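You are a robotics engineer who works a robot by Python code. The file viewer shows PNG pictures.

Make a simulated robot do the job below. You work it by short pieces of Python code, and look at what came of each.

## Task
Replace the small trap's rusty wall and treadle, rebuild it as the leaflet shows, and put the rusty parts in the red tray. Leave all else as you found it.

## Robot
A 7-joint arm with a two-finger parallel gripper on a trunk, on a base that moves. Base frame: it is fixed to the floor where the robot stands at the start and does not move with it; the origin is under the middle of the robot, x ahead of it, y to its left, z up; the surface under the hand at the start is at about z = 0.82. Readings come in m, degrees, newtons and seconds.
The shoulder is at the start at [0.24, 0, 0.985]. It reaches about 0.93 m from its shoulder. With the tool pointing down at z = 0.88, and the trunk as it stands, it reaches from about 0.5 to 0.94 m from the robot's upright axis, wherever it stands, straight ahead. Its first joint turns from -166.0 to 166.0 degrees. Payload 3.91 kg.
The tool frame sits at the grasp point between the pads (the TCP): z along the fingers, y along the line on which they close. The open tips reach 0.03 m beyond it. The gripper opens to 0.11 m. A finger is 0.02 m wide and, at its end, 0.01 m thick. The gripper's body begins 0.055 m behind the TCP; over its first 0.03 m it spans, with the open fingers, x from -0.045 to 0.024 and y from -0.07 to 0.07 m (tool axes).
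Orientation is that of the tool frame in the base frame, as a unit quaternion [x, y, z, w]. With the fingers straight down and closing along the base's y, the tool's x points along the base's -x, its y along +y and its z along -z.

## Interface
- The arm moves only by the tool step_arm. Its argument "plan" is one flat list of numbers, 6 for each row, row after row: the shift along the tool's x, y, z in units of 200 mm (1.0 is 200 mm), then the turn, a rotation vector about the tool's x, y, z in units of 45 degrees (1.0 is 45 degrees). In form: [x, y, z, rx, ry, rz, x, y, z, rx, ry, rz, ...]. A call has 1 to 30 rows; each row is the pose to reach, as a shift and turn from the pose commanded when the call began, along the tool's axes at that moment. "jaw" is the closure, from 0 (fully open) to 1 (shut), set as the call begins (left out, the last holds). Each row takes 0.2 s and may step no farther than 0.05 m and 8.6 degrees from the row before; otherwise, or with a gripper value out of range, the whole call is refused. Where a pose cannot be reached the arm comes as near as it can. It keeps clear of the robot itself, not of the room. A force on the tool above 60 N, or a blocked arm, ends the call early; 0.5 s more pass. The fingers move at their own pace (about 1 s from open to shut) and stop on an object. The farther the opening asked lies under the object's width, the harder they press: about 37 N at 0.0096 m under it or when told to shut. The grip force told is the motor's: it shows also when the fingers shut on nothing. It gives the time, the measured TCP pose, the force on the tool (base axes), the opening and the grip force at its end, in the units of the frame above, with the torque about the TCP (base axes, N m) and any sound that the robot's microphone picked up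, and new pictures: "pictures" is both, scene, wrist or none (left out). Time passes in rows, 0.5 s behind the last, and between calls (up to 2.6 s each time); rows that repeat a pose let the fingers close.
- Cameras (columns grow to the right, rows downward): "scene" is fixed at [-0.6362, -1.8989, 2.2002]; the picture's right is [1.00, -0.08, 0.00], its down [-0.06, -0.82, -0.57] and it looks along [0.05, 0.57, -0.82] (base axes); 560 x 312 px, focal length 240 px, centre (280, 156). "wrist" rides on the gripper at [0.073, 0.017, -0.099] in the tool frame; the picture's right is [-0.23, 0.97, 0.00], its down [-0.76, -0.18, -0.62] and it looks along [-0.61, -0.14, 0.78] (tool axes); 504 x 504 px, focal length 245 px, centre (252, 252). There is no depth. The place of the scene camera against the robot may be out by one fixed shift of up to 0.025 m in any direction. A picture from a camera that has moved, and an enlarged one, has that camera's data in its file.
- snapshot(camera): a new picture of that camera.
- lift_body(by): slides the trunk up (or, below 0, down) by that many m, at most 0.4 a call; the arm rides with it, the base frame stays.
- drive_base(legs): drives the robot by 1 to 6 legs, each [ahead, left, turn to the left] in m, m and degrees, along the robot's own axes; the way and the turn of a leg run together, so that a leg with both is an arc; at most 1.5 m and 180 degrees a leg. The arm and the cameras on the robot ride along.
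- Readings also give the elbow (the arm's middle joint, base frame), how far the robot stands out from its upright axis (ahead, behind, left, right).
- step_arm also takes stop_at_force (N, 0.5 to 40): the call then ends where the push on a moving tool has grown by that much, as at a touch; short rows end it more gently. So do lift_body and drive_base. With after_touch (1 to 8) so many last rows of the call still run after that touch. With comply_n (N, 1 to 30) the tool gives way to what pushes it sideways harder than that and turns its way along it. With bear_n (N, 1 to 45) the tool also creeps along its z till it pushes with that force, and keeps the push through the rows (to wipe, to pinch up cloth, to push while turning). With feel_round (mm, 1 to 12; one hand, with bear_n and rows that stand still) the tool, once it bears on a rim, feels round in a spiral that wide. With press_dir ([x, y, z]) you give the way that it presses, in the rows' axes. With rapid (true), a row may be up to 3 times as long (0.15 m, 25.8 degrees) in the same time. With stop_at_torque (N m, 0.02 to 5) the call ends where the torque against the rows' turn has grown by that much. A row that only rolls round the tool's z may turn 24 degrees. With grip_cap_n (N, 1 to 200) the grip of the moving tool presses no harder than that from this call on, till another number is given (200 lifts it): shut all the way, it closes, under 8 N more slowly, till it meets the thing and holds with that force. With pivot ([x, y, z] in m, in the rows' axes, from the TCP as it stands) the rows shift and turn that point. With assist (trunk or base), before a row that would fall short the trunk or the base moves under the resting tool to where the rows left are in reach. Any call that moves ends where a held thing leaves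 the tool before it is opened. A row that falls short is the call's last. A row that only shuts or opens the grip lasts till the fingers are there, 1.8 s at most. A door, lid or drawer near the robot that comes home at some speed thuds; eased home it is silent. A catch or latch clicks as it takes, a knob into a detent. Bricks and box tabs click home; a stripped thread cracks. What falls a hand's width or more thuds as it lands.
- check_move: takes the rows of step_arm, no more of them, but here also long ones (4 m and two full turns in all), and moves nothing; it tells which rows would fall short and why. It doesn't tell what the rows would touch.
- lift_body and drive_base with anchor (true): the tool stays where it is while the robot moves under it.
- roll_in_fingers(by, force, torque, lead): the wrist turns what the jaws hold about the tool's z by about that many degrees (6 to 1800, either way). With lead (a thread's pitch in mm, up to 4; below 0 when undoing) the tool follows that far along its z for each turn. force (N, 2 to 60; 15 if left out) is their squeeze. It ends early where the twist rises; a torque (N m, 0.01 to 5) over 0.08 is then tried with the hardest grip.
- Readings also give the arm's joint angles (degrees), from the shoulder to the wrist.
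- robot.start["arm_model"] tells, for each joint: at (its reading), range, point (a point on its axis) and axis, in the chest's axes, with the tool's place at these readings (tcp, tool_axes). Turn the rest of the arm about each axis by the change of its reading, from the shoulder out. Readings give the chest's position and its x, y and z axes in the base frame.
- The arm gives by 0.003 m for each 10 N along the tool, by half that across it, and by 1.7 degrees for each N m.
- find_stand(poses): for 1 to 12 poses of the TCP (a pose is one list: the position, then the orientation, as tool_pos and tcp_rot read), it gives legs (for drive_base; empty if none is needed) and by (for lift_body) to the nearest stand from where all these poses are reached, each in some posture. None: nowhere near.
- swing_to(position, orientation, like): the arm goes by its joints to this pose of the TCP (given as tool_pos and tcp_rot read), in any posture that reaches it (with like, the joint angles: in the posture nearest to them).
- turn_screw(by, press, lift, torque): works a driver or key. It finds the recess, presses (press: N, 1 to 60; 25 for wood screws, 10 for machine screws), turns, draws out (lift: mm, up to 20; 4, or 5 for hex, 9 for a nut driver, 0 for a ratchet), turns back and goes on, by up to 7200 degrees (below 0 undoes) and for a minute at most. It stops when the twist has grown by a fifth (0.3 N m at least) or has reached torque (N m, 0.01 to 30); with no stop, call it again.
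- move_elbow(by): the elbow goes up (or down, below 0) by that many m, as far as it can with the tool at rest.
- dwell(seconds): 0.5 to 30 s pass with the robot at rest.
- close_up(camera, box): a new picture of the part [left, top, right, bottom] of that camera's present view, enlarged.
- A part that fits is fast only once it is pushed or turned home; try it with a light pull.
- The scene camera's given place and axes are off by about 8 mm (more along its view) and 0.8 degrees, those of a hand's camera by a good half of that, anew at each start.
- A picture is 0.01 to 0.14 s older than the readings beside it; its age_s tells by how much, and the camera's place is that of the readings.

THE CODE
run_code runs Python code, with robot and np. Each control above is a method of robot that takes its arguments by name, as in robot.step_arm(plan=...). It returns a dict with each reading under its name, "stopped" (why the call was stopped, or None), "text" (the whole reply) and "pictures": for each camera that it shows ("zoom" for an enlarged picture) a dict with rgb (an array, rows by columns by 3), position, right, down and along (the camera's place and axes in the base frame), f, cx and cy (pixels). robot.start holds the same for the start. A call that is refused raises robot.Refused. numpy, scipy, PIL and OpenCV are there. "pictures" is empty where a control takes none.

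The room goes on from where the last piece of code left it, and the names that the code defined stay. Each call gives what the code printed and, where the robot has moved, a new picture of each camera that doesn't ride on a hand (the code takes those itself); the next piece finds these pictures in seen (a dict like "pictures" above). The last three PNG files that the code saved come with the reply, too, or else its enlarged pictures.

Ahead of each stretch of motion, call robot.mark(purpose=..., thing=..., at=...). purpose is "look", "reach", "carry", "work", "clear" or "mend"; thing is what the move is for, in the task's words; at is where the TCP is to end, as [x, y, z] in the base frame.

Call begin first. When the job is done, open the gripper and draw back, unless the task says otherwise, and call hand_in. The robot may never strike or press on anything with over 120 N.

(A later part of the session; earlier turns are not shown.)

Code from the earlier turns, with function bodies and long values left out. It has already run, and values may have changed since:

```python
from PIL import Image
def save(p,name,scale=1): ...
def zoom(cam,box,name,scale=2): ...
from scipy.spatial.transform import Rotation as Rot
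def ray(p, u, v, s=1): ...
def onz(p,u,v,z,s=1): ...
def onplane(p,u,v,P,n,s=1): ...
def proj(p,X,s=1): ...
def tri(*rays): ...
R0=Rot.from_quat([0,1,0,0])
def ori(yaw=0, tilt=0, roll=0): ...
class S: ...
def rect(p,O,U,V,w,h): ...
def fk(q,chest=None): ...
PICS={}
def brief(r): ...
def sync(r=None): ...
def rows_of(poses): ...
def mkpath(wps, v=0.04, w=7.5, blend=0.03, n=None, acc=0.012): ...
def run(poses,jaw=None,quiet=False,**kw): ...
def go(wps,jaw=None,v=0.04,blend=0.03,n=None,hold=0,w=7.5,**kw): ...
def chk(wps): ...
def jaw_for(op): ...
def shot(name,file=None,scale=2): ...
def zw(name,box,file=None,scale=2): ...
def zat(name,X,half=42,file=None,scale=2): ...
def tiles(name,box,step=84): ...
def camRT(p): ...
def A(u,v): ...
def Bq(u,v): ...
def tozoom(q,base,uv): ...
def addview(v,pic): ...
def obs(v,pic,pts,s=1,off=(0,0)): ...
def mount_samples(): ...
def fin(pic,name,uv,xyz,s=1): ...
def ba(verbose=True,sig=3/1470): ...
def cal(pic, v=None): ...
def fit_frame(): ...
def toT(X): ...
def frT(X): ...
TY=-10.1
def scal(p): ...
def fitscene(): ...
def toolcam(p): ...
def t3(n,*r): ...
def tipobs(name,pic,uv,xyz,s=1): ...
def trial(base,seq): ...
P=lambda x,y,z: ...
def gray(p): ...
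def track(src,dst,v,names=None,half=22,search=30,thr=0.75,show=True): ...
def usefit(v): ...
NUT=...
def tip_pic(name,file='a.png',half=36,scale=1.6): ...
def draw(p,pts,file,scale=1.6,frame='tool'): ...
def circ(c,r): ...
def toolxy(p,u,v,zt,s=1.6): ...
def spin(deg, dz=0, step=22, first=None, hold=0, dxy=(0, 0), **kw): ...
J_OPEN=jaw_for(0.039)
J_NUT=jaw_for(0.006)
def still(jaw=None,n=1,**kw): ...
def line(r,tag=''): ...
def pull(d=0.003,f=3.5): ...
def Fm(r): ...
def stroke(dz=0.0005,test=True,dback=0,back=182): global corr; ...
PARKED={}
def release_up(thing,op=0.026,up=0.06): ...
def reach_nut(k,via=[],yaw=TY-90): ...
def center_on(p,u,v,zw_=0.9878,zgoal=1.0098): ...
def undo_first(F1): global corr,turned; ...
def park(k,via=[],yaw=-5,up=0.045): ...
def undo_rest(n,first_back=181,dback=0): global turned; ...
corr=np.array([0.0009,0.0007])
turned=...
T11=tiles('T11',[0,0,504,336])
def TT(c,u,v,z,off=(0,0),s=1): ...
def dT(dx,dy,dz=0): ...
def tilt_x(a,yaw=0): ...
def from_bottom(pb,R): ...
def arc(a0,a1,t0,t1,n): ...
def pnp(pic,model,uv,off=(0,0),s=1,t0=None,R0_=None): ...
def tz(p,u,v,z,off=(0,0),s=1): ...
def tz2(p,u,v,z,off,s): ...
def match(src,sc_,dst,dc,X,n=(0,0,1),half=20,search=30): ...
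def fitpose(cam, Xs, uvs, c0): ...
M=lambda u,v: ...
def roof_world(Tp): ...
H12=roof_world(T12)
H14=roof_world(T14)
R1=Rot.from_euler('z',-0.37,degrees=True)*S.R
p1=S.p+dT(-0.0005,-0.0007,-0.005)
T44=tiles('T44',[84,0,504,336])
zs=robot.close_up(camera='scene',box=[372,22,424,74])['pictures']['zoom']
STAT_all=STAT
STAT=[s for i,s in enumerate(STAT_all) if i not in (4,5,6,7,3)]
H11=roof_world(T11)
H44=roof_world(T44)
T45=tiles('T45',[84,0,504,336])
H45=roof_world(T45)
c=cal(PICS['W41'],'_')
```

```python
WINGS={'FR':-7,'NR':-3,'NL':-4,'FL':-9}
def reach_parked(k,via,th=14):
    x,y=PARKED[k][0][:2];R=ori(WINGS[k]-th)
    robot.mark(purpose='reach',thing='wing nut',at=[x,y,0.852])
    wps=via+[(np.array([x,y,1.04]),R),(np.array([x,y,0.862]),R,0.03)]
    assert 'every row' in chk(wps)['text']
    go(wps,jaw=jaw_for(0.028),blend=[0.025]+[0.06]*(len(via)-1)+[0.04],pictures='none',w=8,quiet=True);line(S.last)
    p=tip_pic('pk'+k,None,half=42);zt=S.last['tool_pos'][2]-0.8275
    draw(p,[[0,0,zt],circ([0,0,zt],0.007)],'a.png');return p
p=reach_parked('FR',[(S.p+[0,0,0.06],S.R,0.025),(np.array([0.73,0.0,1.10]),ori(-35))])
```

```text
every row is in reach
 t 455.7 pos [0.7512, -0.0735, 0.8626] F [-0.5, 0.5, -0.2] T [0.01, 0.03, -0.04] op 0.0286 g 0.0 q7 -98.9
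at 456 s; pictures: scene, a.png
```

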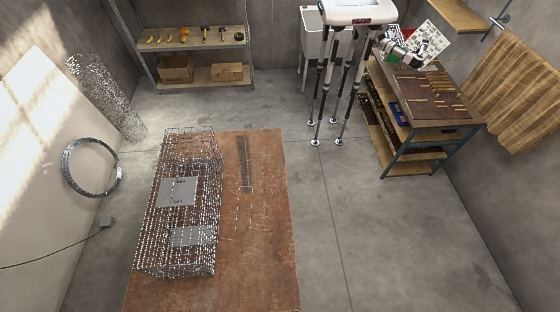

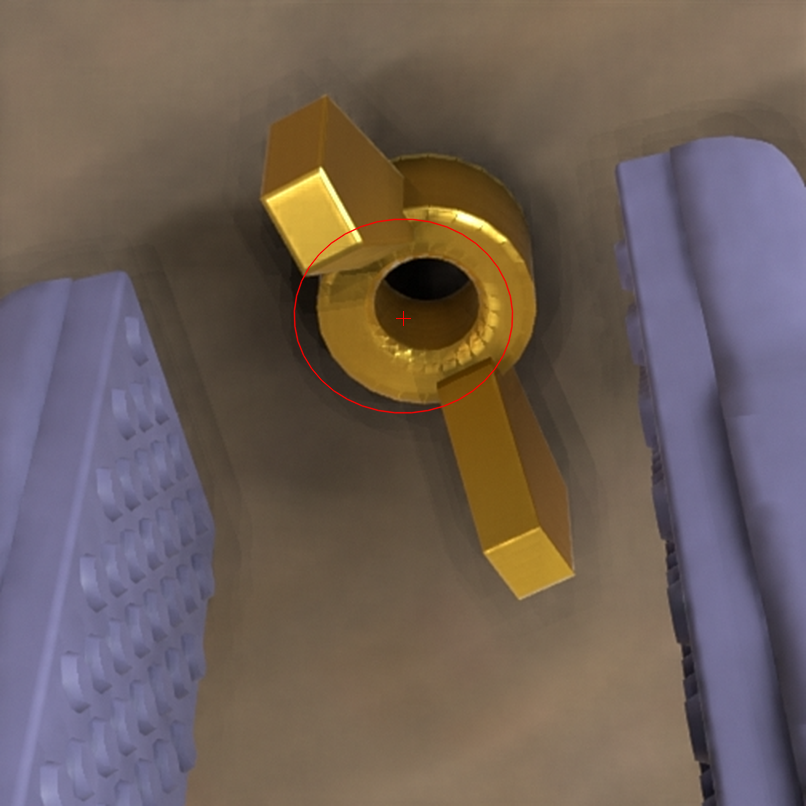

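```python
def pick_nut(p,u,v):
    zt=S.last['tool_pos'][2]-0.8275
    e=toolxy(p,u,v,zt);print('offset',e*1000);e[2]=0
    go([(S.p+S.R.apply(e*0.9)+[0,0,0.8522-S.last['tool_pos'][2]],S.R)],n=3,pictures='none',quiet=True)
    line(still(J_NUT,n=1),'shut')
def to_stud(k,via,th=14):
    pg=frT([*NUT[k],1.031]);R=ori(TY+90-th-(8 if k=='FL' else 0))
    robot.mark(purpose='carry',thing='wing nut',at=list(frT([*NUT[k],1.014])))
    wps=[(np.array([S.p[0],S.p[1],1.07]),S.R)]+via+[(pg+[0,0,0.04],R),(pg,R,0.015)]
    assert 'every row' in chk(wps)['text']
    go(wps,blend=[0.03]+[0.06]*len(via)+[0.02],pictures='none',w=8,quiet=True);line(S.last)
    p=tip_pic('st'+k,None,half=42);zt=S.last['tool_pos'][2]-0.9878
    draw(p,[[0,0,0.0248],circ([0,0,0.0248],0.007),[0,0,zt],circ([0,0,zt],0.002)],'a.png');return p
pick_nut(p,427,305)
p=to_stud('FR',[])
```

```text
offset [ 0.578   1.7129 35.1   ]
shut t 457.6 pos [0.752, -0.0718, 0.8528] F [0.01, 0.04, -0.07] T [0.03, -0.03, -0.01] op 0.0125 g 21.2 q7 -98.9  
every row is in reach
 t 462.5 pos [0.6776, 0.0476, 1.0305] F [-0.7, 0.8, -0.9] T [-0.01, 0.01, -0.01] op 0.0125 g 20.4 q7 -163.3
at 462 s; pictures: scene, a.png
```

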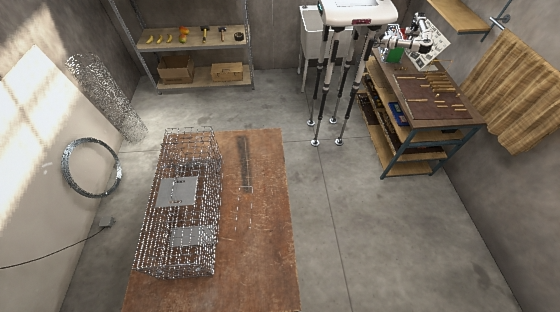

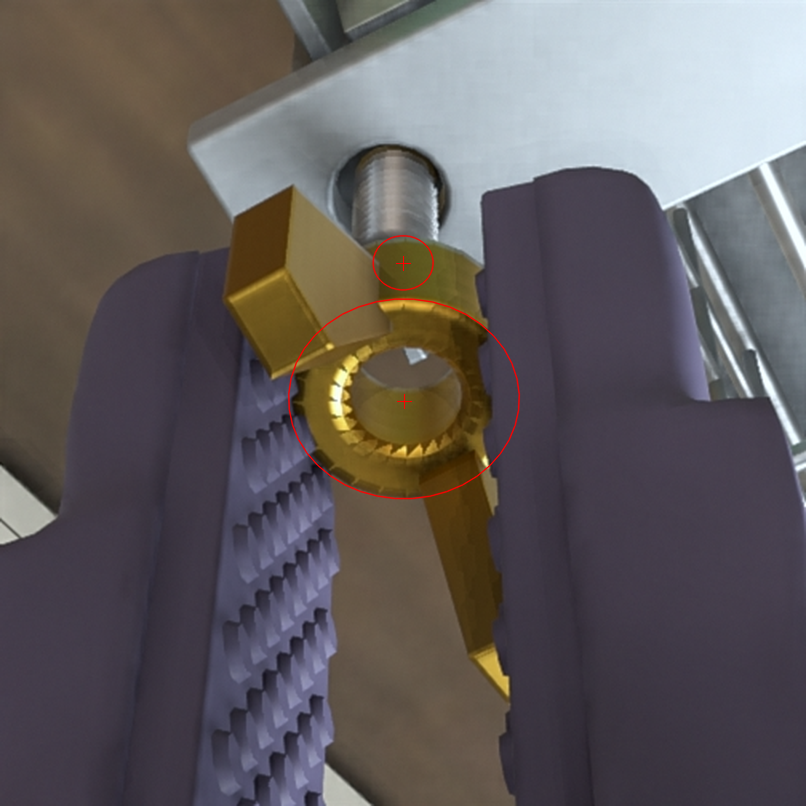

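```python
def onto_stud(p,stud_uv,nut_uv):
    zt=S.last['tool_pos'][2]
    a=toolxy(p,*stud_uv,zt-0.978);b=toolxy(p,*nut_uv,0.0252);print('stud',a*1000,'nut',b*1000)
    e=a-b;e[2]=0
    robot.mark(purpose='work',thing='wing nut',at=list(S.p+[0,0,-0.02]))
    p1=S.p+S.R.apply(e*0.9)+[0,0,-0.005]
    r=go([(p1,S.R),(p1+[0,0,-0.016],S.R)],n=9,blend=0.002,stop_at_force=3.0,pictures='none')
    q=tip_pic('on',None);draw(q,[[0,0,0.0252],circ([0,0,0.0252],0.007)],'a.png',1.2)
    return r
r=onto_stud(p,(395,199),(404,396))
```

```text
stud [-0.0642 -0.5341 52.5   ] nut [ 0.1274  0.0606 25.2   ]
t 464.6 pos [0.6806, 0.0466, 1.0152] dpos [-0.3 -0.8  5.2] drot [-0.03 -0.16 -0.3 ] F [-0.4, 0.5, 0.0] T [0.02, -0.01, 0.02] open 0.0125 grip 20.8 stopped stopped in row 8: the force on the tool changed by as much as was asked; the commanded pose now lies on the row's line, as far along as the tool got
    joint angles: [41.7, 96.1, -80.2, 123.1, -79.6, 94.8, -163.3]
    joints allow a turn about the tool's z of: [340.0, -10.0]
    stopped in row 8: the force on the tool changed by as much as was asked; the commanded pose now lies on the row's line, as far along as the tool got
at 465 s; pictures: scene, a.png
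```

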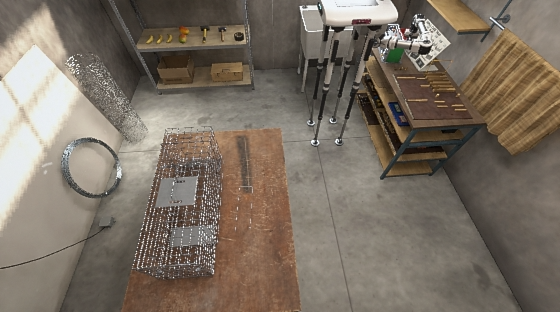

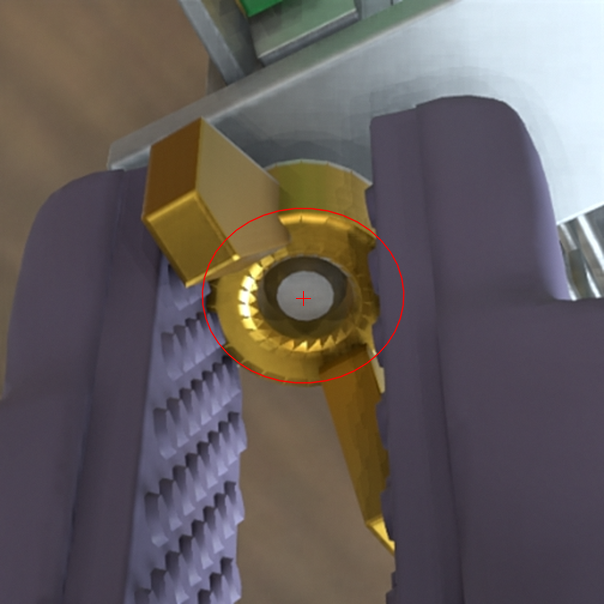

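```python
def start_thread(F):
    global corr,turned
    run([(S.p+[0,0,-0.0008],S.R)],pictures='none',quiet=True)
    r=spin(-F,dz=-F/360*0.001+0.0004,step=20,first=6,hold=2,stop_at_torque=0.2,pictures='none',quiet=True);line(r,'start')
    corr=np.clip(Fm(r)[:2]*0.0001,-0.0007,0.0007);turned=F
    q=tip_pic('on2',None);draw(q,[[0,0,0.0252],circ([0,0,0.0252],0.007)],'a.png',1.2)
    return r
r=start_thread(322)
print('free' if pull(0.003,3.5) else 'holds')
```

```text
start t 468.9 pos [0.6806, 0.0476, 1.0139] F [-0.62, 1.0, 0.07] T [0.02, -0.03, 0.02] op 0.0124 g 20.7 q7 154.3  
pull t 470.1 pos [0.6806, 0.0476, 1.0139] F [-0.9, -0.3, -0.8] T [0.02, 0.01, -0.02] op 0.0124 g 20.2 q7 154.3  STOP
holds
at 470 s; pictures: scene, a.png
```

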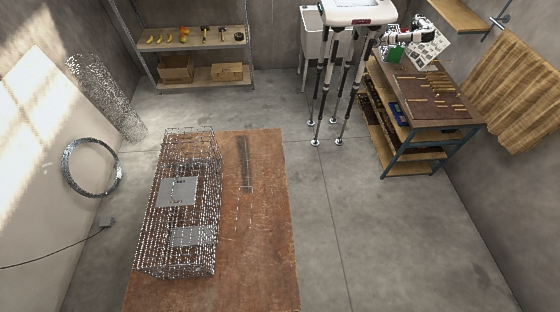

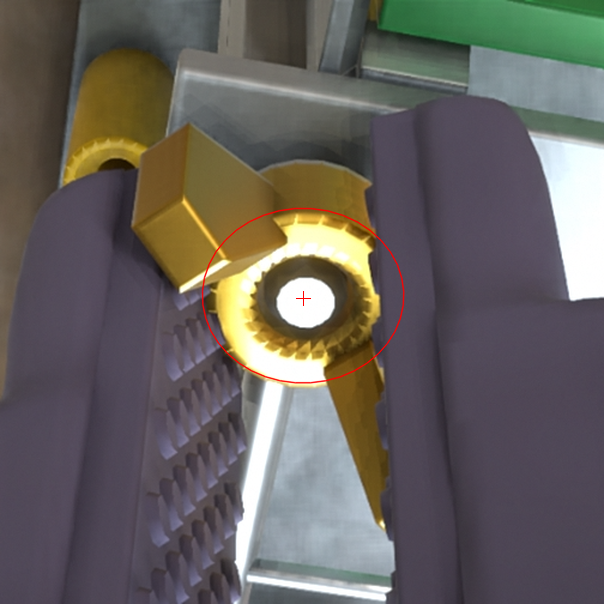

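```python
def cw_stroke(B=180,F=None,dback=0,tq=0.25,step=22):
    global corr,turned
    F=F or B
    still(J_OPEN)
    spin(B,dz=dback,dxy=corr,step=23,pictures='none',quiet=True)
    still(J_NUT)
    r=spin(-F,dz=-F/360*0.001,step=step,stop_at_torque=tq,pictures='none',quiet=True);line(r,'cw')
    corr=np.clip(Fm(r)[:2]*0.0001,-0.0005,0.0005);turned+=F
    return r
turned=318
for i in range(6):
    r=cw_stroke(200 if i==0 else 180)
    if r['stopped']: break
print(turned)
q=tip_pic('on3',None);draw(q,[[0,0,0.0252],circ([0,0,0.0252],0.007)],'a.png',1.2)
```

```text
cw t 477.6 pos [0.6806, 0.0481, 1.0153] F [-2.0, 5.2, 1.9] T [0.19, 0.02, 0.06] op 0.0128 g 21.8 q7 154.6  
cw t 484.9 pos [0.681, 0.0493, 1.0131] F [0.2, 3.5, 0.0] T [0.07, 0.02, 0.04] op 0.0129 g 22.1 q7 154.8  
cw t 491.3 pos [0.6817, 0.0474, 1.012] F [0.1, 0.0, 0.7] T [-0.02, 0.0, 0.04] op 0.013 g 22.4 q7 155.1  
cw t 498.3 pos [0.6815, 0.0477, 1.0119] F [0.3, 0.5, 0.5] T [-0.02, -0.02, 0.04] op 0.0128 g 22.2 q7 155.3  
cw t 504.7 pos [0.6817, 0.0475, 1.0114] F [0.5, 0.4, 3.0] T [-0.02, -0.01, 0.03] op 0.0126 g 22.4 q7 154.8  
cw t 511.6 pos [0.681, 0.0489, 1.0105] F [-0.5, -0.4, 0.3] T [-0.02, 0.05, -0.01] op 0.0124 g 20.0 q7 155.4  
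1418
at 512 s; pictures: scene, a.png
```

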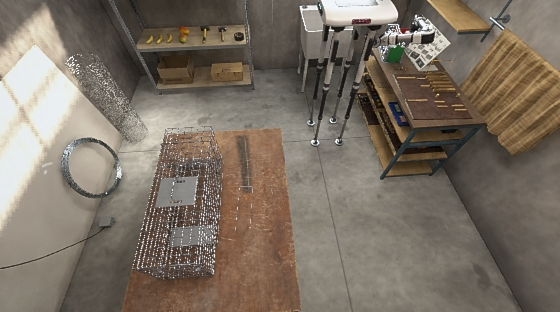

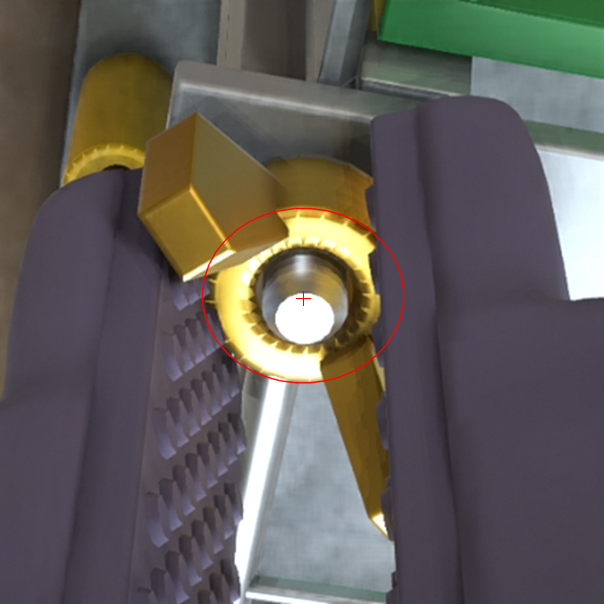

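```python
def tighten(B,maxdeg=120,tq=0.33):
    still(J_OPEN)
    spin(B,dxy=corr,step=23,pictures='none',quiet=True)
    still(J_NUT)
    R_before=Rot.from_quat(S.last['tcp_rot'])
    n=int(maxdeg/5)
    poses=[(S.p+[0,0,-0.001*5*i/360],S.R*Rot.from_euler('z',5*i,degrees=True)) for i in range(1,n+1)]
    r=run(poses,stop_at_torque=tq,pictures='none')
    print('turned by',np.degrees((R_before.inv()*Rot.from_quat(r['tcp_rot'])).magnitude()).round(1),'yaw',(Rot.from_quat(r['tcp_rot'])*R0.inv()).as_euler('xyz',degrees=True).round(1))
    q=tip_pic('on4',None);draw(q,[[0,0,0.0252],circ([0,0,0.0252],0.007)],'a.png',1.2)
    return r
r=tighten(198)
```

```text
t 521.8 pos [0.6806, 0.0489, 1.0104] dpos [ 0.2  1.3 -0.1] drot [-0.01  0.4  28.78] F [0.7, 0.3, -1.0] T [-0.02, 0.04, -0.03] open 0.0123 grip 20.1 stopped stopped in row 19: the torque grew by the amount asked; the commanded pose is now the measured one
    joint angles: [42.0, 98.9, -82.3, 122.9, -78.1, 91.6, 51.2]
    joints allow a turn about the tool's z of: [130.0, -220.0]
    stopped in row 19: the torque grew by the amount asked; the commanded pose is now the measured one
turned by 91.5 yaw [  -0.1   -0.2 -149.6]
at 522 s; pictures: scene, a.png
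```

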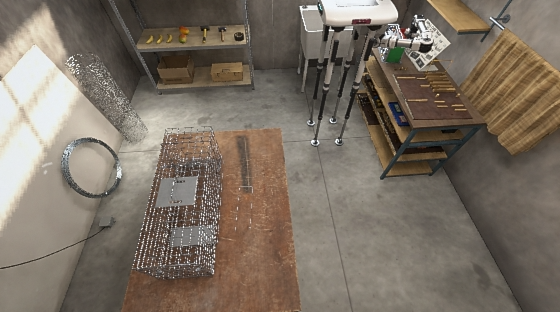

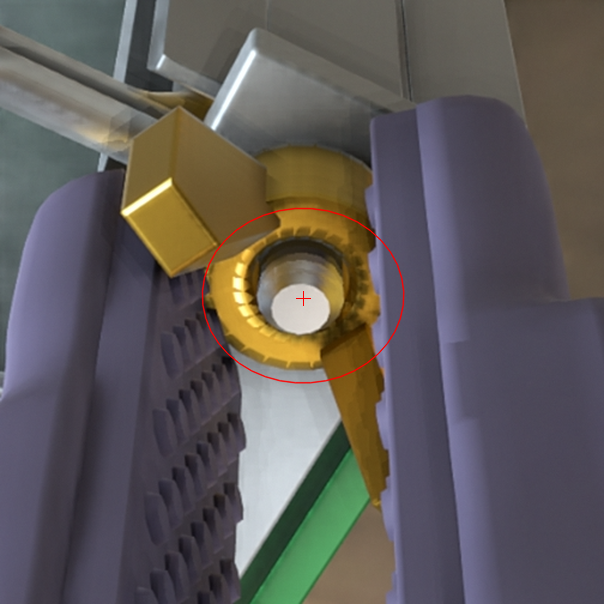

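```python
q=PICS['on4'];m=Image.new('RGB',(1500,750))
for i,nm in enumerate(['n2','on4']):
    m.paste(Image.fromarray(PICS[nm]['rgb']).crop((150,110,350,310+0)).resize((750,750),Image.LANCZOS),(750*i,0))
m.save('a.png')
```

```text
at 522 s; pictures: a.png
```

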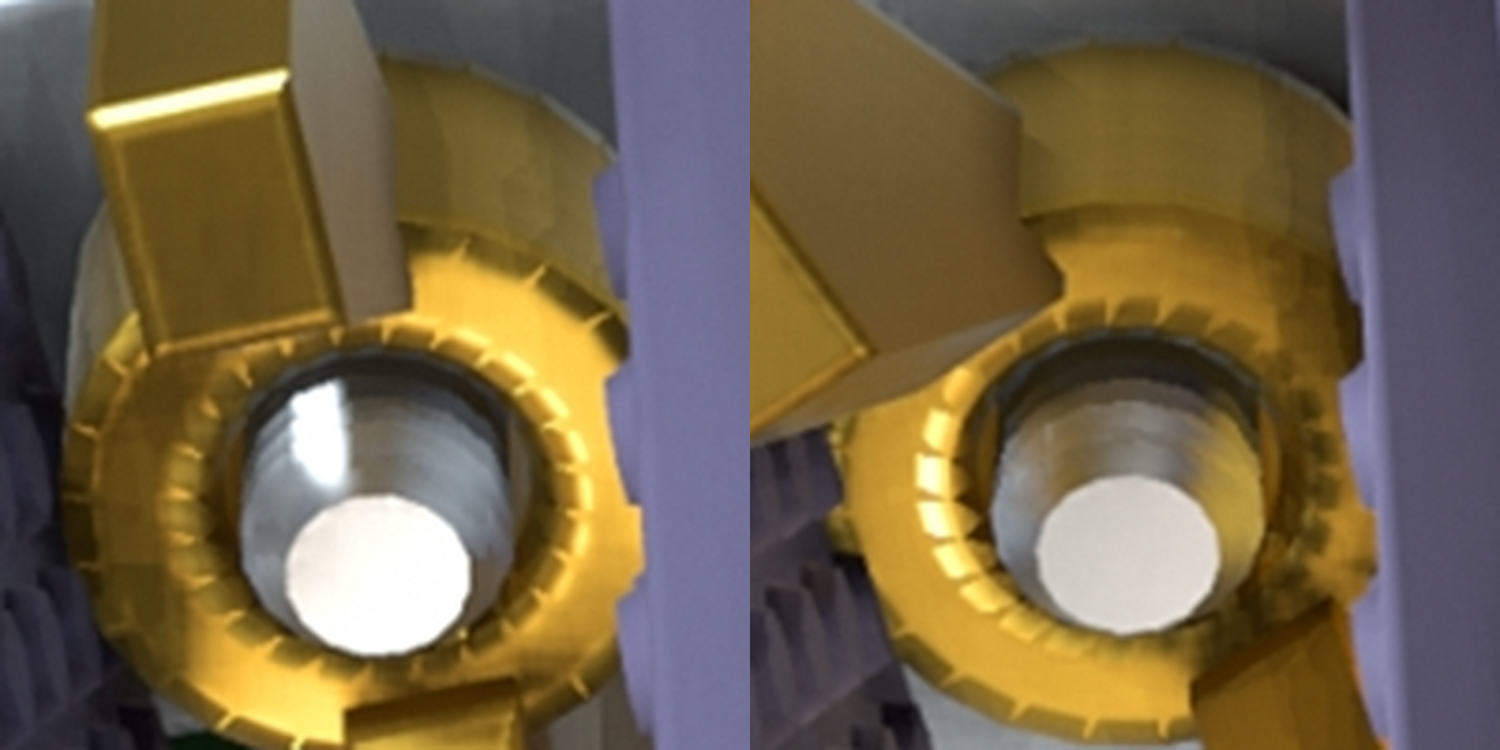

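```python
def leave_nut():
    robot.mark(purpose='clear',thing='wing nut',at=list(S.p+[0,0,0.06]))
    still(jaw_for(0.028))
leave_nut()
p=reach_parked('NL',[(S.p+[0,0,0.06],S.R,0.025),(np.array([0.66,-0.04,1.075]),ori(-60))])
```

```text
every row is in reach
 t 528.4 pos [0.6507, -0.0732, 0.8615] F [0.1, -0.1, -0.7] T [-0.01, -0.03, 0.0] op 0.0281 g 0.0 q7 -91.7
at 528 s; pictures: scene, a.png
```

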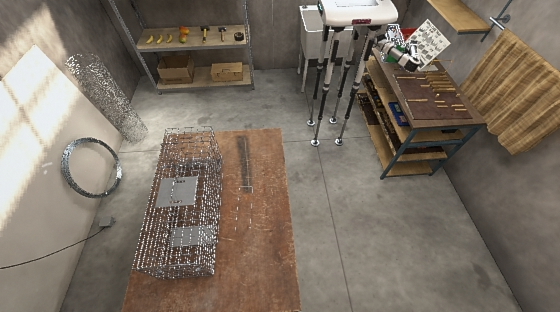

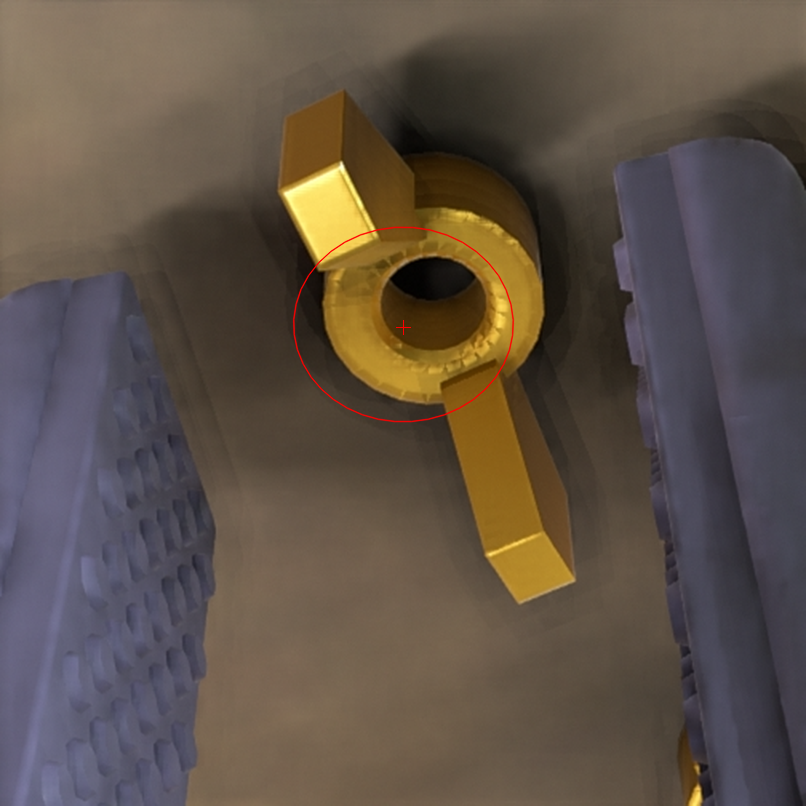

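```python
pick_nut(p,433,306)
p=to_stud('NL',[(frT([-0.05,-0.05,1.10]),ori(30))],th=2)
```

```text
offset [ 1.0067  2.1895 34.    ]
shut t 530.5 pos [0.65, -0.0695, 0.8532] F [0.13, 0.02, -0.01] T [-0.01, 0.03, 0.02] op 0.0127 g 20.4 q7 -91.3  
every row is in reach
 t 535.7 pos [0.6048, 0.453, 1.0316] F [-0.4, 0.6, -0.4] T [0.03, -0.02, 0.0] op 0.0127 g 20.1 q7 -161.2
at 536 s; pictures: scene, a.png
```

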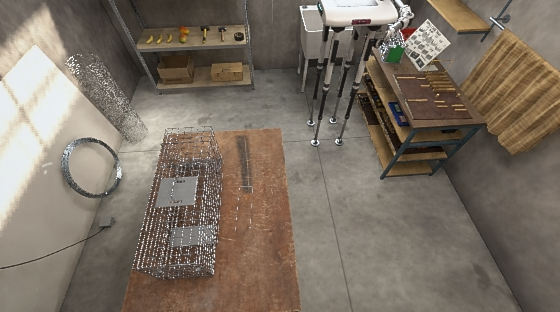

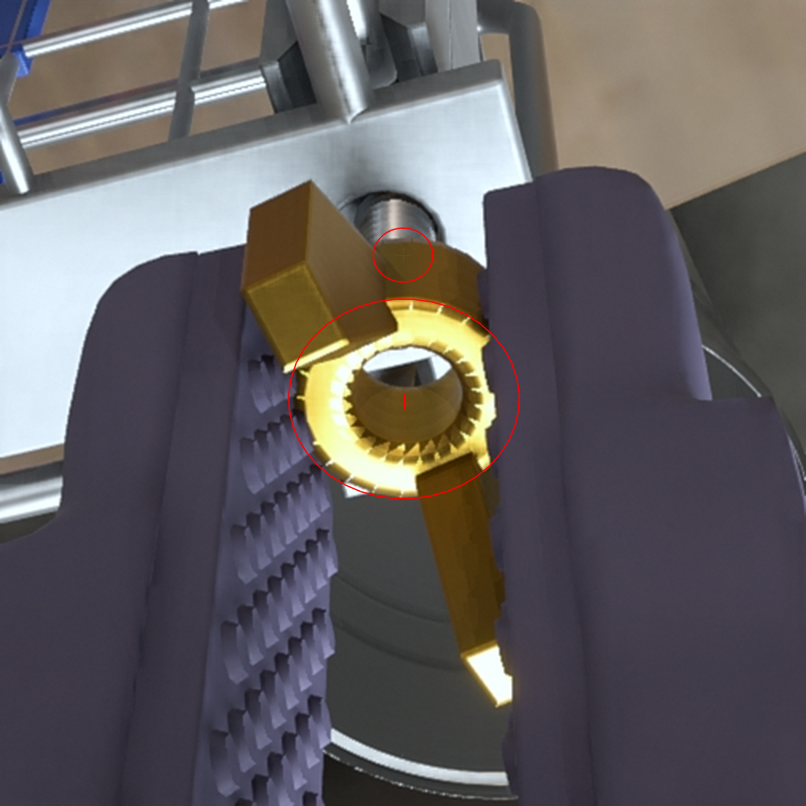

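```python
r=onto_stud(p,(396,246),(406,397))
```

```text
stud [-4.1557 -1.4409 53.6   ] nut [ 0.0311  0.1627 25.2   ]
t 537.8 pos [0.607, 0.4572, 1.0146] dpos [-1.9 -1.   4.6] drot [0.   0.   0.17] F [0.4, -0.3, -0.1] T [-0.01, 0.0, -0.05] open 0.0122 grip 19.2 stopped stopped in row 8: the force on the tool changed by as much as was asked; the commanded pose now lies on the row's line, as far along as the tool got
    joint angles: [-26.1, 97.7, -87.8, 70.0, -83.5, 94.8, -161.6]
    joints allow a turn about the tool's z of: [340.0, -10.0]
    stopped in row 8: the force on the tool changed by as much as was asked; the commanded pose now lies on the row's line, as far along as the tool got
at 538 s; pictures: scene, a.png
```

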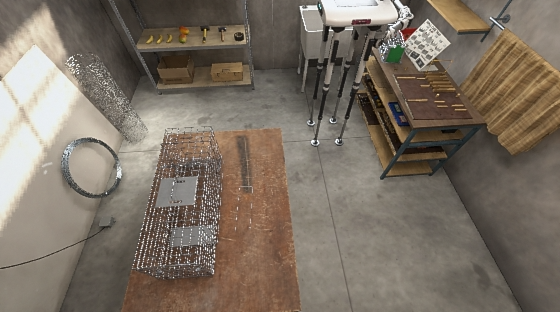

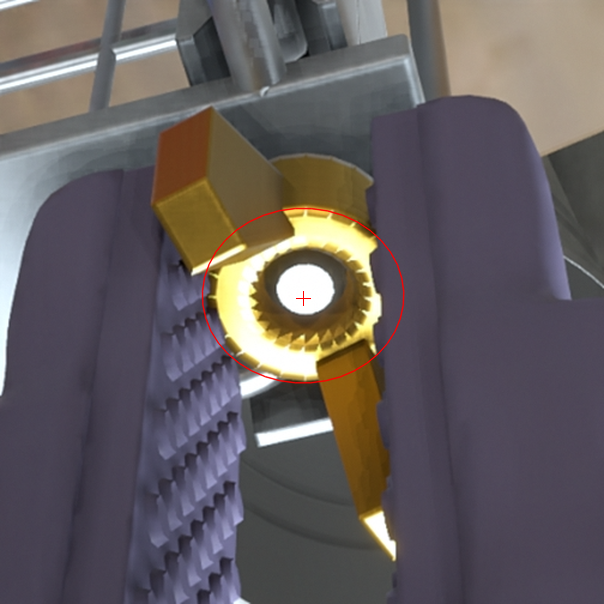

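```python
def run_down(F=322):
    global turned
    r=start_thread(F)
    assert not r['stopped']
    assert not pull(0.003,3.5), 'thread did not catch'
    turned=F-4
    for i in range(6):
        r=cw_stroke(196 if i==0 else 183)
        if r['stopped']: break
    print(turned)
    q=tip_pic('on3',None);draw(q,[[0,0,0.0252],circ([0,0,0.0252],0.007)],'a.png',1.2)
run_down()
```

```text
start t 542.2 pos [0.6078, 0.4554, 1.0149] F [-0.44, 0.14, -0.59] T [0.01, 0.02, 0.0] op 0.0121 g 21.8 q7 157.2  
pull t 543.4 pos [0.6078, 0.4554, 1.0149] F [-0.3, -1.0, -0.7] T [-0.02, 0.04, -0.03] op 0.0121 g 21.6 q7 157.2  STOP
cw t 550.7 pos [0.6062, 0.4566, 1.0143] F [0.8, 1.9, -0.4] T [0.09, 0.0, 0.03] op 0.0131 g 22.3 q7 157.6  
cw t 557.0 pos [0.6078, 0.4571, 1.0145] F [0.9, 0.3, 0.1] T [0.06, -0.03, 0.05] op 0.0126 g 22.3 q7 157.5  
cw t 563.3 pos [0.6078, 0.4573, 1.0143] F [-0.5, 2.8, 0.3] T [0.09, -0.06, 0.05] op 0.013 g 22.4 q7 157.8  
cw t 569.5 pos [0.6066, 0.4563, 1.0139] F [1.7, -3.3, 1.1] T [-0.06, -0.07, 0.01] op 0.0128 g 22.3 q7 157.8  
cw t 576.5 pos [0.6082, 0.4574, 1.0134] F [-2.3, 1.2, -0.1] T [0.03, -0.03, 0.04] op 0.0127 g 22.7 q7 157.7  
cw t 582.7 pos [0.6082, 0.4566, 1.0116] F [0.6, 3.0, 0.0] T [0.06, 0.03, 0.07] op 0.0126 g 25.1 q7 157.8  
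1429
at 583 s; pictures: scene, a.png
```

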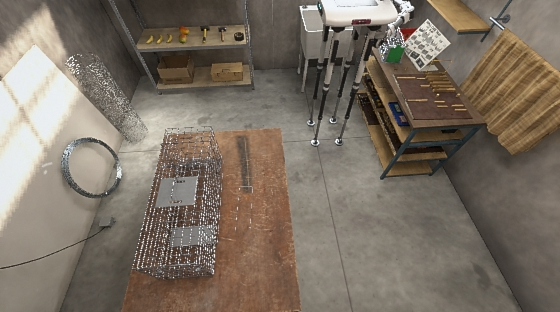

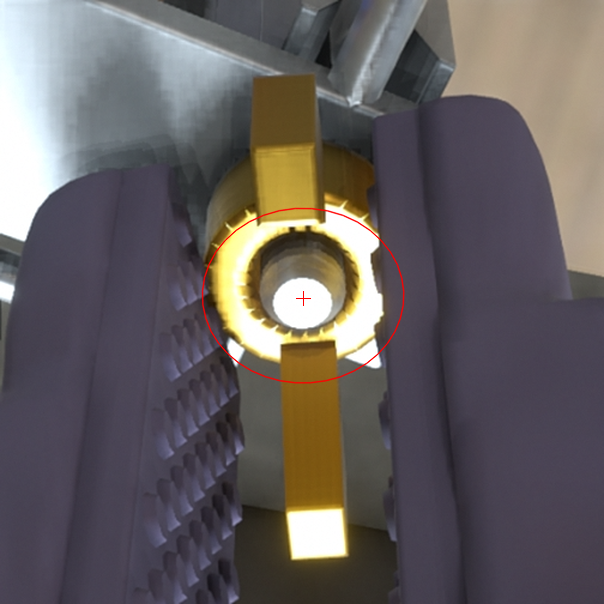

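```python
def tighten(B,maxdeg=140,tq=0.33,dback=0):
    still(J_OPEN)
    spin(B,dz=dback,dxy=corr,step=23,pictures='none',quiet=True)
    still(J_NUT)
    R_before=Rot.from_quat(S.last['tcp_rot'])
    n=int(maxdeg/5)
    poses=[(S.p+[0,0,-0.001*5*i/360],S.R*Rot.from_euler('z',5*i,degrees=True)) for i in range(1,n+1)]
    r=run(poses,stop_at_torque=tq,pictures='none')
    print('turned by',np.degrees((R_before.inv()*Rot.from_quat(r['tcp_rot'])).magnitude()).round(1),'yaw',(Rot.from_quat(r['tcp_rot'])*R0.inv()).as_euler('xyz',degrees=True).round(1))
    q=tip_pic('on4',None);draw(q,[[0,0,0.0252],circ([0,0,0.0252],0.007)],'a.png',1.2)
    return r
r=tighten(170,dback=-0.0012)
```

```text
t 591.6 pos [0.6071, 0.4559, 1.0098] dpos [ 0.  -1.9  1.2] drot [ 0.31  0.16 77.98] F [-0.3, 0.0, -0.3] T [0.0, -0.01, -0.04] open 0.0123 grip 20.7 stopped stopped in row 13: the torque grew by the amount asked; the commanded pose is now the measured one
    joint angles: [-26.1, 103.0, -96.1, 70.2, -75.4, 88.6, 51.4]
    joints allow a turn about the tool's z of: [120.0, -220.0]
    stopped in row 13: the torque grew by the amount asked; the commanded pose is now the measured one
turned by 62.1 yaw [  -0.3   -0.1 -135.9]
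at 592 s; pictures: scene, a.png
```

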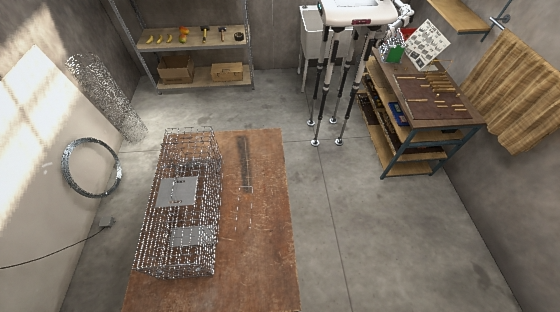

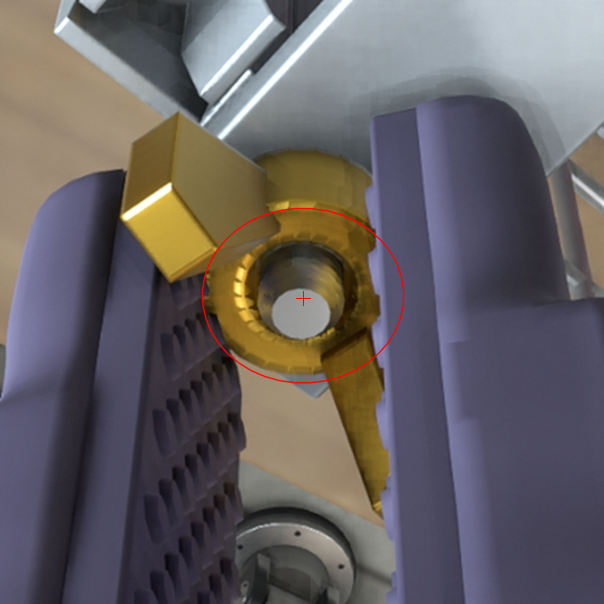

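```python
leave_nut()
p=reach_parked('FL',[(S.p+[0,0,0.07],S.R,0.025),(frT([-0.04,0.0,1.10]),ori(-75)),(np.array([0.69,-0.03,1.08]),ori(-28))])
```

```text
every row is in reach
 t 598.4 pos [0.7017, -0.0676, 0.8622] F [1.0, 0.0, -0.2] T [-0.01, 0.0, 0.02] op 0.0283 g 0.1 q7 -91.3
at 598 s; pictures: scene, a.png
```

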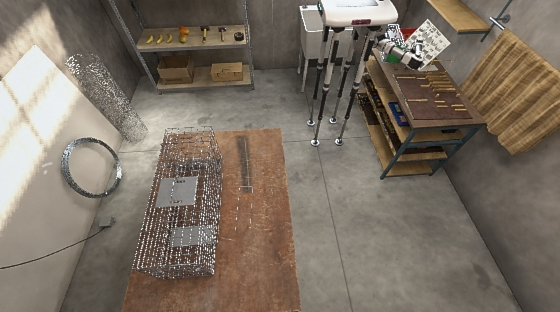

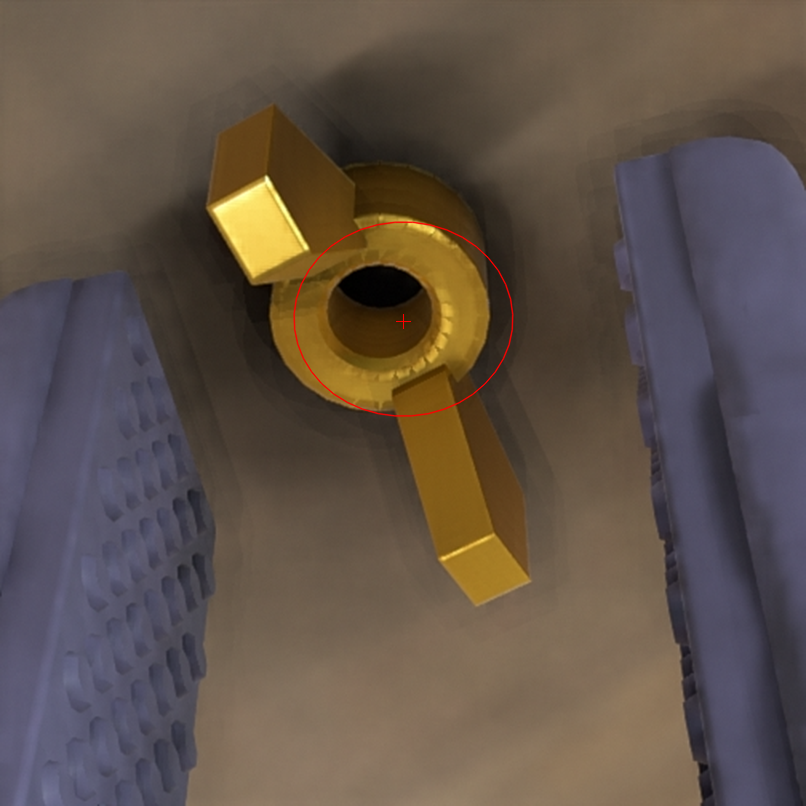

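```python
pick_nut(p,380,313)
NUT['FL']=toT([0.7495,0.4316,0])[:2]
p=to_stud('FL',[(frT([0.07,-0.03,1.10]),ori(25))],th=12)
```

```text
offset [ 0.9265 -1.29   34.7   ]
shut t 600.4 pos [0.7014, -0.0704, 0.8527] F [-0.29, -0.05, 0.11] T [0.0, 0.01, -0.01] op 0.0123 g 20.9 q7 -91.4  
every row is in reach
 t 605.6 pos [0.7483, 0.4326, 1.0308] F [-1.2, -0.4, -0.4] T [-0.01, 0.06, 0.01] op 0.0123 g 20.9 q7 -168.2
at 606 s; pictures: scene, a.png
```

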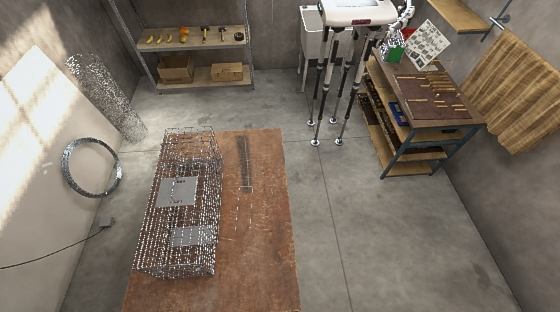

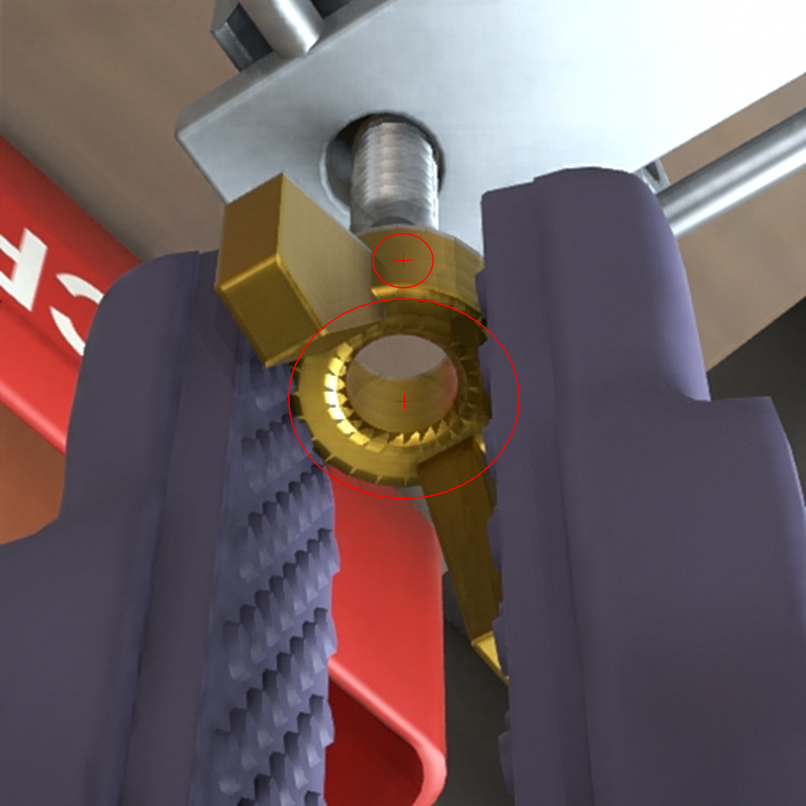

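```python
r=onto_stud(p,(395,169),(402,384))
```

```text
stud [ 1.9989 -0.0394 52.8   ] nut [ 0.9707  0.1362 25.2   ]
t 607.8 pos [0.7499, 0.4315, 1.0147] dpos [0.7 0.8 4.7] drot [-0.17  0.3   0.26] F [0.5, 0.2, 0.0] T [0.0, 0.04, 0.02] open 0.0123 grip 20.5 stopped stopped in row 9: the force on the tool changed by as much as was asked; the commanded pose now lies on the row's line, as far along as the tool got
    joint angles: [-27.0, 97.2, -89.4, 45.4, -85.1, 95.8, -167.4]
    joints allow a turn about the tool's z of: [340.0, 0.0]
    stopped in row 9: the force on the tool changed by as much as was asked; the commanded pose now lies on the row's line, as far along as the tool got
at 608 s; pictures: scene, a.png
```

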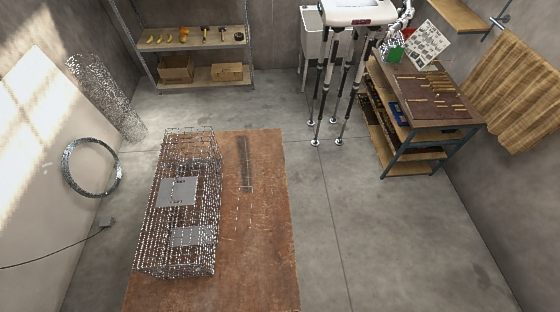

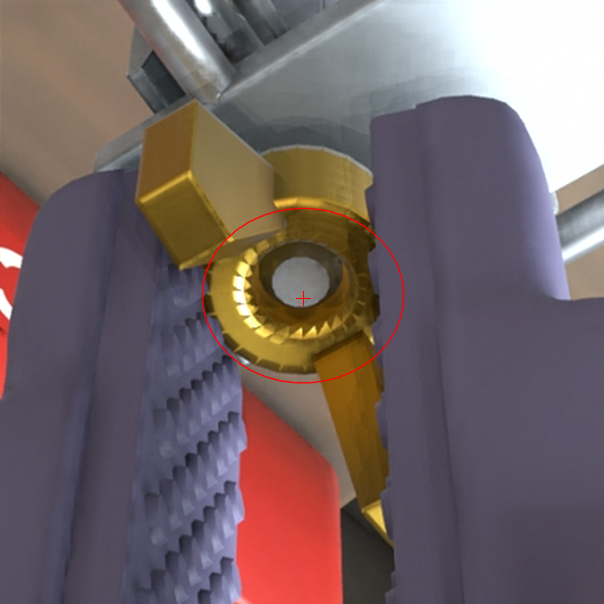

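```python
def start_thread(F,ecc=0.0):
    global corr,turned
    e=np.array([ecc,0,0]);c=S.p+S.R.apply(e)+[0,0,-0.0008]
    run([(S.p+[0,0,-0.0008],S.R)],pictures='none',quiet=True)
    a=[6,20]+list(np.arange(40,F-19,20))+[F-6,F]
    poses=[]
    for x in a:
        R=S.R*Rot.from_euler('z',x,degrees=True);poses.append((c-R.apply(e)+[0,0,(-F/360*0.001+0.0004)*x/F],R))
    r=run(poses+[poses[-1]]*2,stop_at_torque=0.2,pictures='none',quiet=True);line(r,'start')
    corr=np.clip(Fm(r)[:2]*0.0001,-0.0007,0.0007)+S.R.apply(e)[:2];turned=F
    return r
def run_down(F=322,ecc=0.0):
    global turned
    r=start_thread(F,ecc)
    assert not r['stopped']
    assert not pull(0.003,3.5), 'thread did not catch'
    turned=F-4
    for i in range(6):
        r=cw_stroke(196 if i==0 else 181,dback=-0.0006 if i==0 else 0)
        if r['stopped']: break
    print(turned)
    q=tip_pic('on3',None);draw(q,[[0,0,0.0252],circ([0,0,0.0252],0.007)],'a.png',1.2)
run_down(324,0.0007)
```

```text
start t 612.3 pos [0.7493, 0.4323, 1.0135] F [0.98, 3.52, 0.8] T [0.05, -0.11, 0.01] op 0.0122 g 20.6 q7 157.0  
pull t 613.6 pos [0.7493, 0.4324, 1.0135] F [0.0, -0.3, -0.5] T [-0.01, -0.02, -0.01] op 0.0122 g 20.7 q7 156.8  STOP
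cw t 621.3 pos [0.7485, 0.4317, 1.0121] F [0.2, 1.2, 0.7] T [0.04, -0.01, 0.04] op 0.0129 g 22.3 q7 157.0  
cw t 628.1 pos [0.7485, 0.4318, 1.0119] F [0.5, 1.1, -0.1] T [0.01, 0.02, 0.04] op 0.0128 g 22.7 q7 156.6  
cw t 635.3 pos [0.7503, 0.4312, 1.0117] F [-2.2, 0.2, 0.6] T [-0.05, 0.02, 0.03] op 0.0128 g 21.8 q7 156.3  
cw t 642.4 pos [0.7486, 0.4309, 1.0098] F [-0.3, -3.9, 0.5] T [-0.06, -0.03, 0.01] op 0.0127 g 22.7 q7 156.9  
cw t 648.7 pos [0.7487, 0.4311, 1.0104] F [0.1, 3.4, 1.5] T [0.04, 0.0, 0.02] op 0.0128 g 22.5 q7 157.2  
cw t 655.8 pos [0.7503, 0.4307, 1.0097] F [2.8, 0.1, 0.6] T [0.01, -0.02, 0.05] op 0.0131 g 22.2 q7 156.6  
1421
at 656 s; pictures: scene, a.png
```

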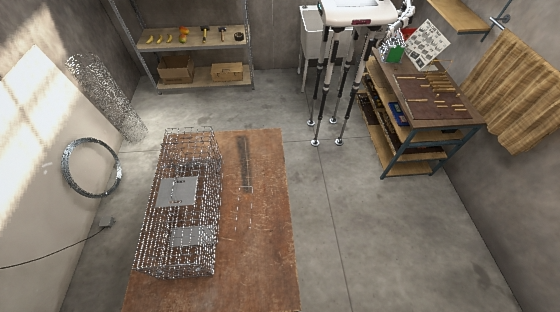

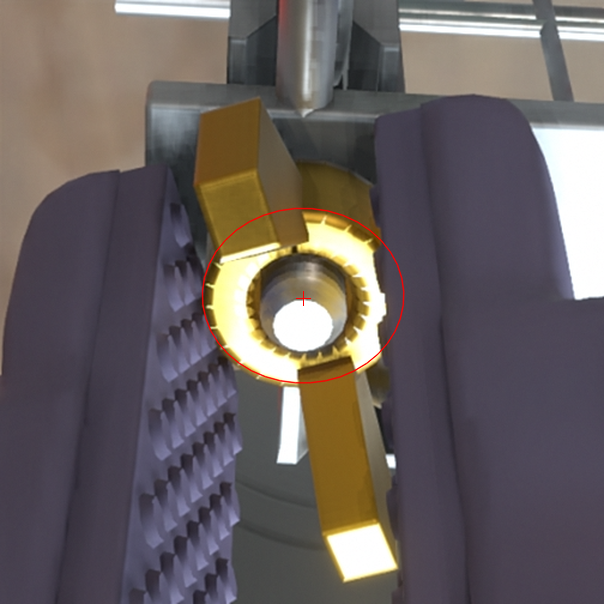

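```python
r=tighten(182,dback=0.0002)
import shutil; shutil.copy('a.png','b.png')
assert r['stopped'] and 'torque' in r['stopped']
leave_nut()
p=reach_parked('NR',[(S.p+[0,0,0.07],S.R,0.025),(frT([0.05,0.0,1.11]),ori(-85)),(np.array([0.61,-0.03,1.08]),ori(-25))])
```

```text
t 664.9 pos [0.7504, 0.4307, 1.0097] dpos [ 0.7 -0.7  0.1] drot [ 0.44 -0.21 66.08] F [-0.5, -0.4, 0.6] T [-0.01, -0.02, -0.01] open 0.0124 grip 20.0 stopped stopped in row 16: the torque grew by the amount asked; the commanded pose is now the measured one
    joint angles: [-26.4, 99.4, -95.2, 46.8, -79.7, 92.6, 48.8]
    joints allow a turn about the tool's z of: [120.0, -220.0]
    stopped in row 16: the torque grew by the amount asked; the commanded pose is now the measured one
turned by 73.6 yaw [  -0.1    0.  -155.8]
every row is in reach
 t 671.8 pos [0.5975, -0.0739, 0.861] F [0.2, -0.5, -0.5] T [0.06, 0.02, -0.04] op 0.0285 g 0.0 q7 -87.2
at 672 s; pictures: scene, b.png, a.png
```

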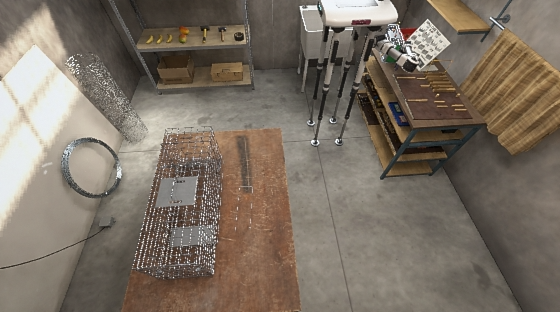

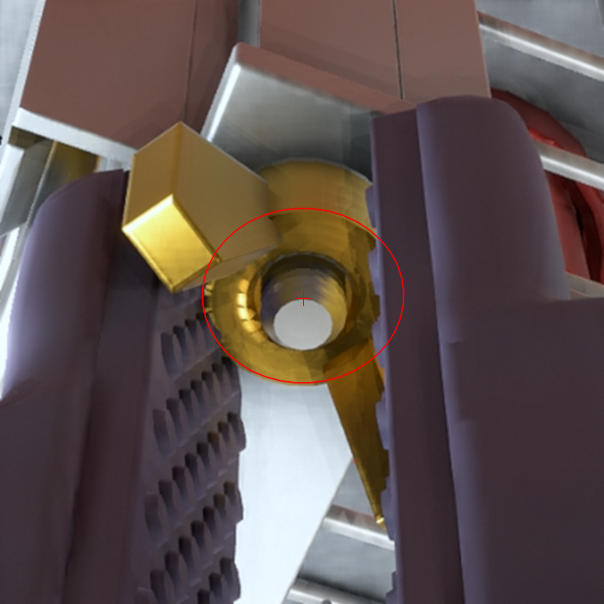

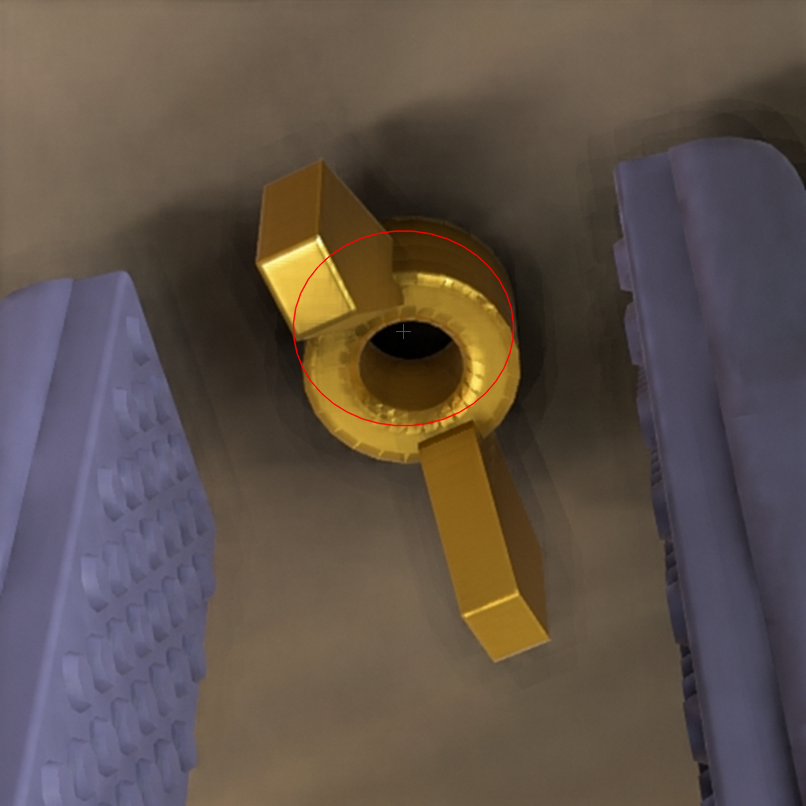

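```python
pick_nut(p,412,369)
NUT['NR']=toT([0.5391,0.0729,0])[:2]
p=to_stud('NR',[],th=-8)
```

```text
offset [-2.847  -0.0863 33.5   ]
shut t 674.1 pos [0.5991, -0.0739, 0.8535] F [0.05, -0.16, 0.04] T [-0.02, -0.02, -0.02] op 0.0123 g 20.1 q7 -87.6  
every row is in reach
 t 679.3 pos [0.5374, 0.0751, 1.0314] F [0.1, 0.0, 0.8] T [-0.01, 0.01, 0.0] op 0.0123 g 20.2 q7 -158.8
at 679 s; pictures: scene, a.png
```

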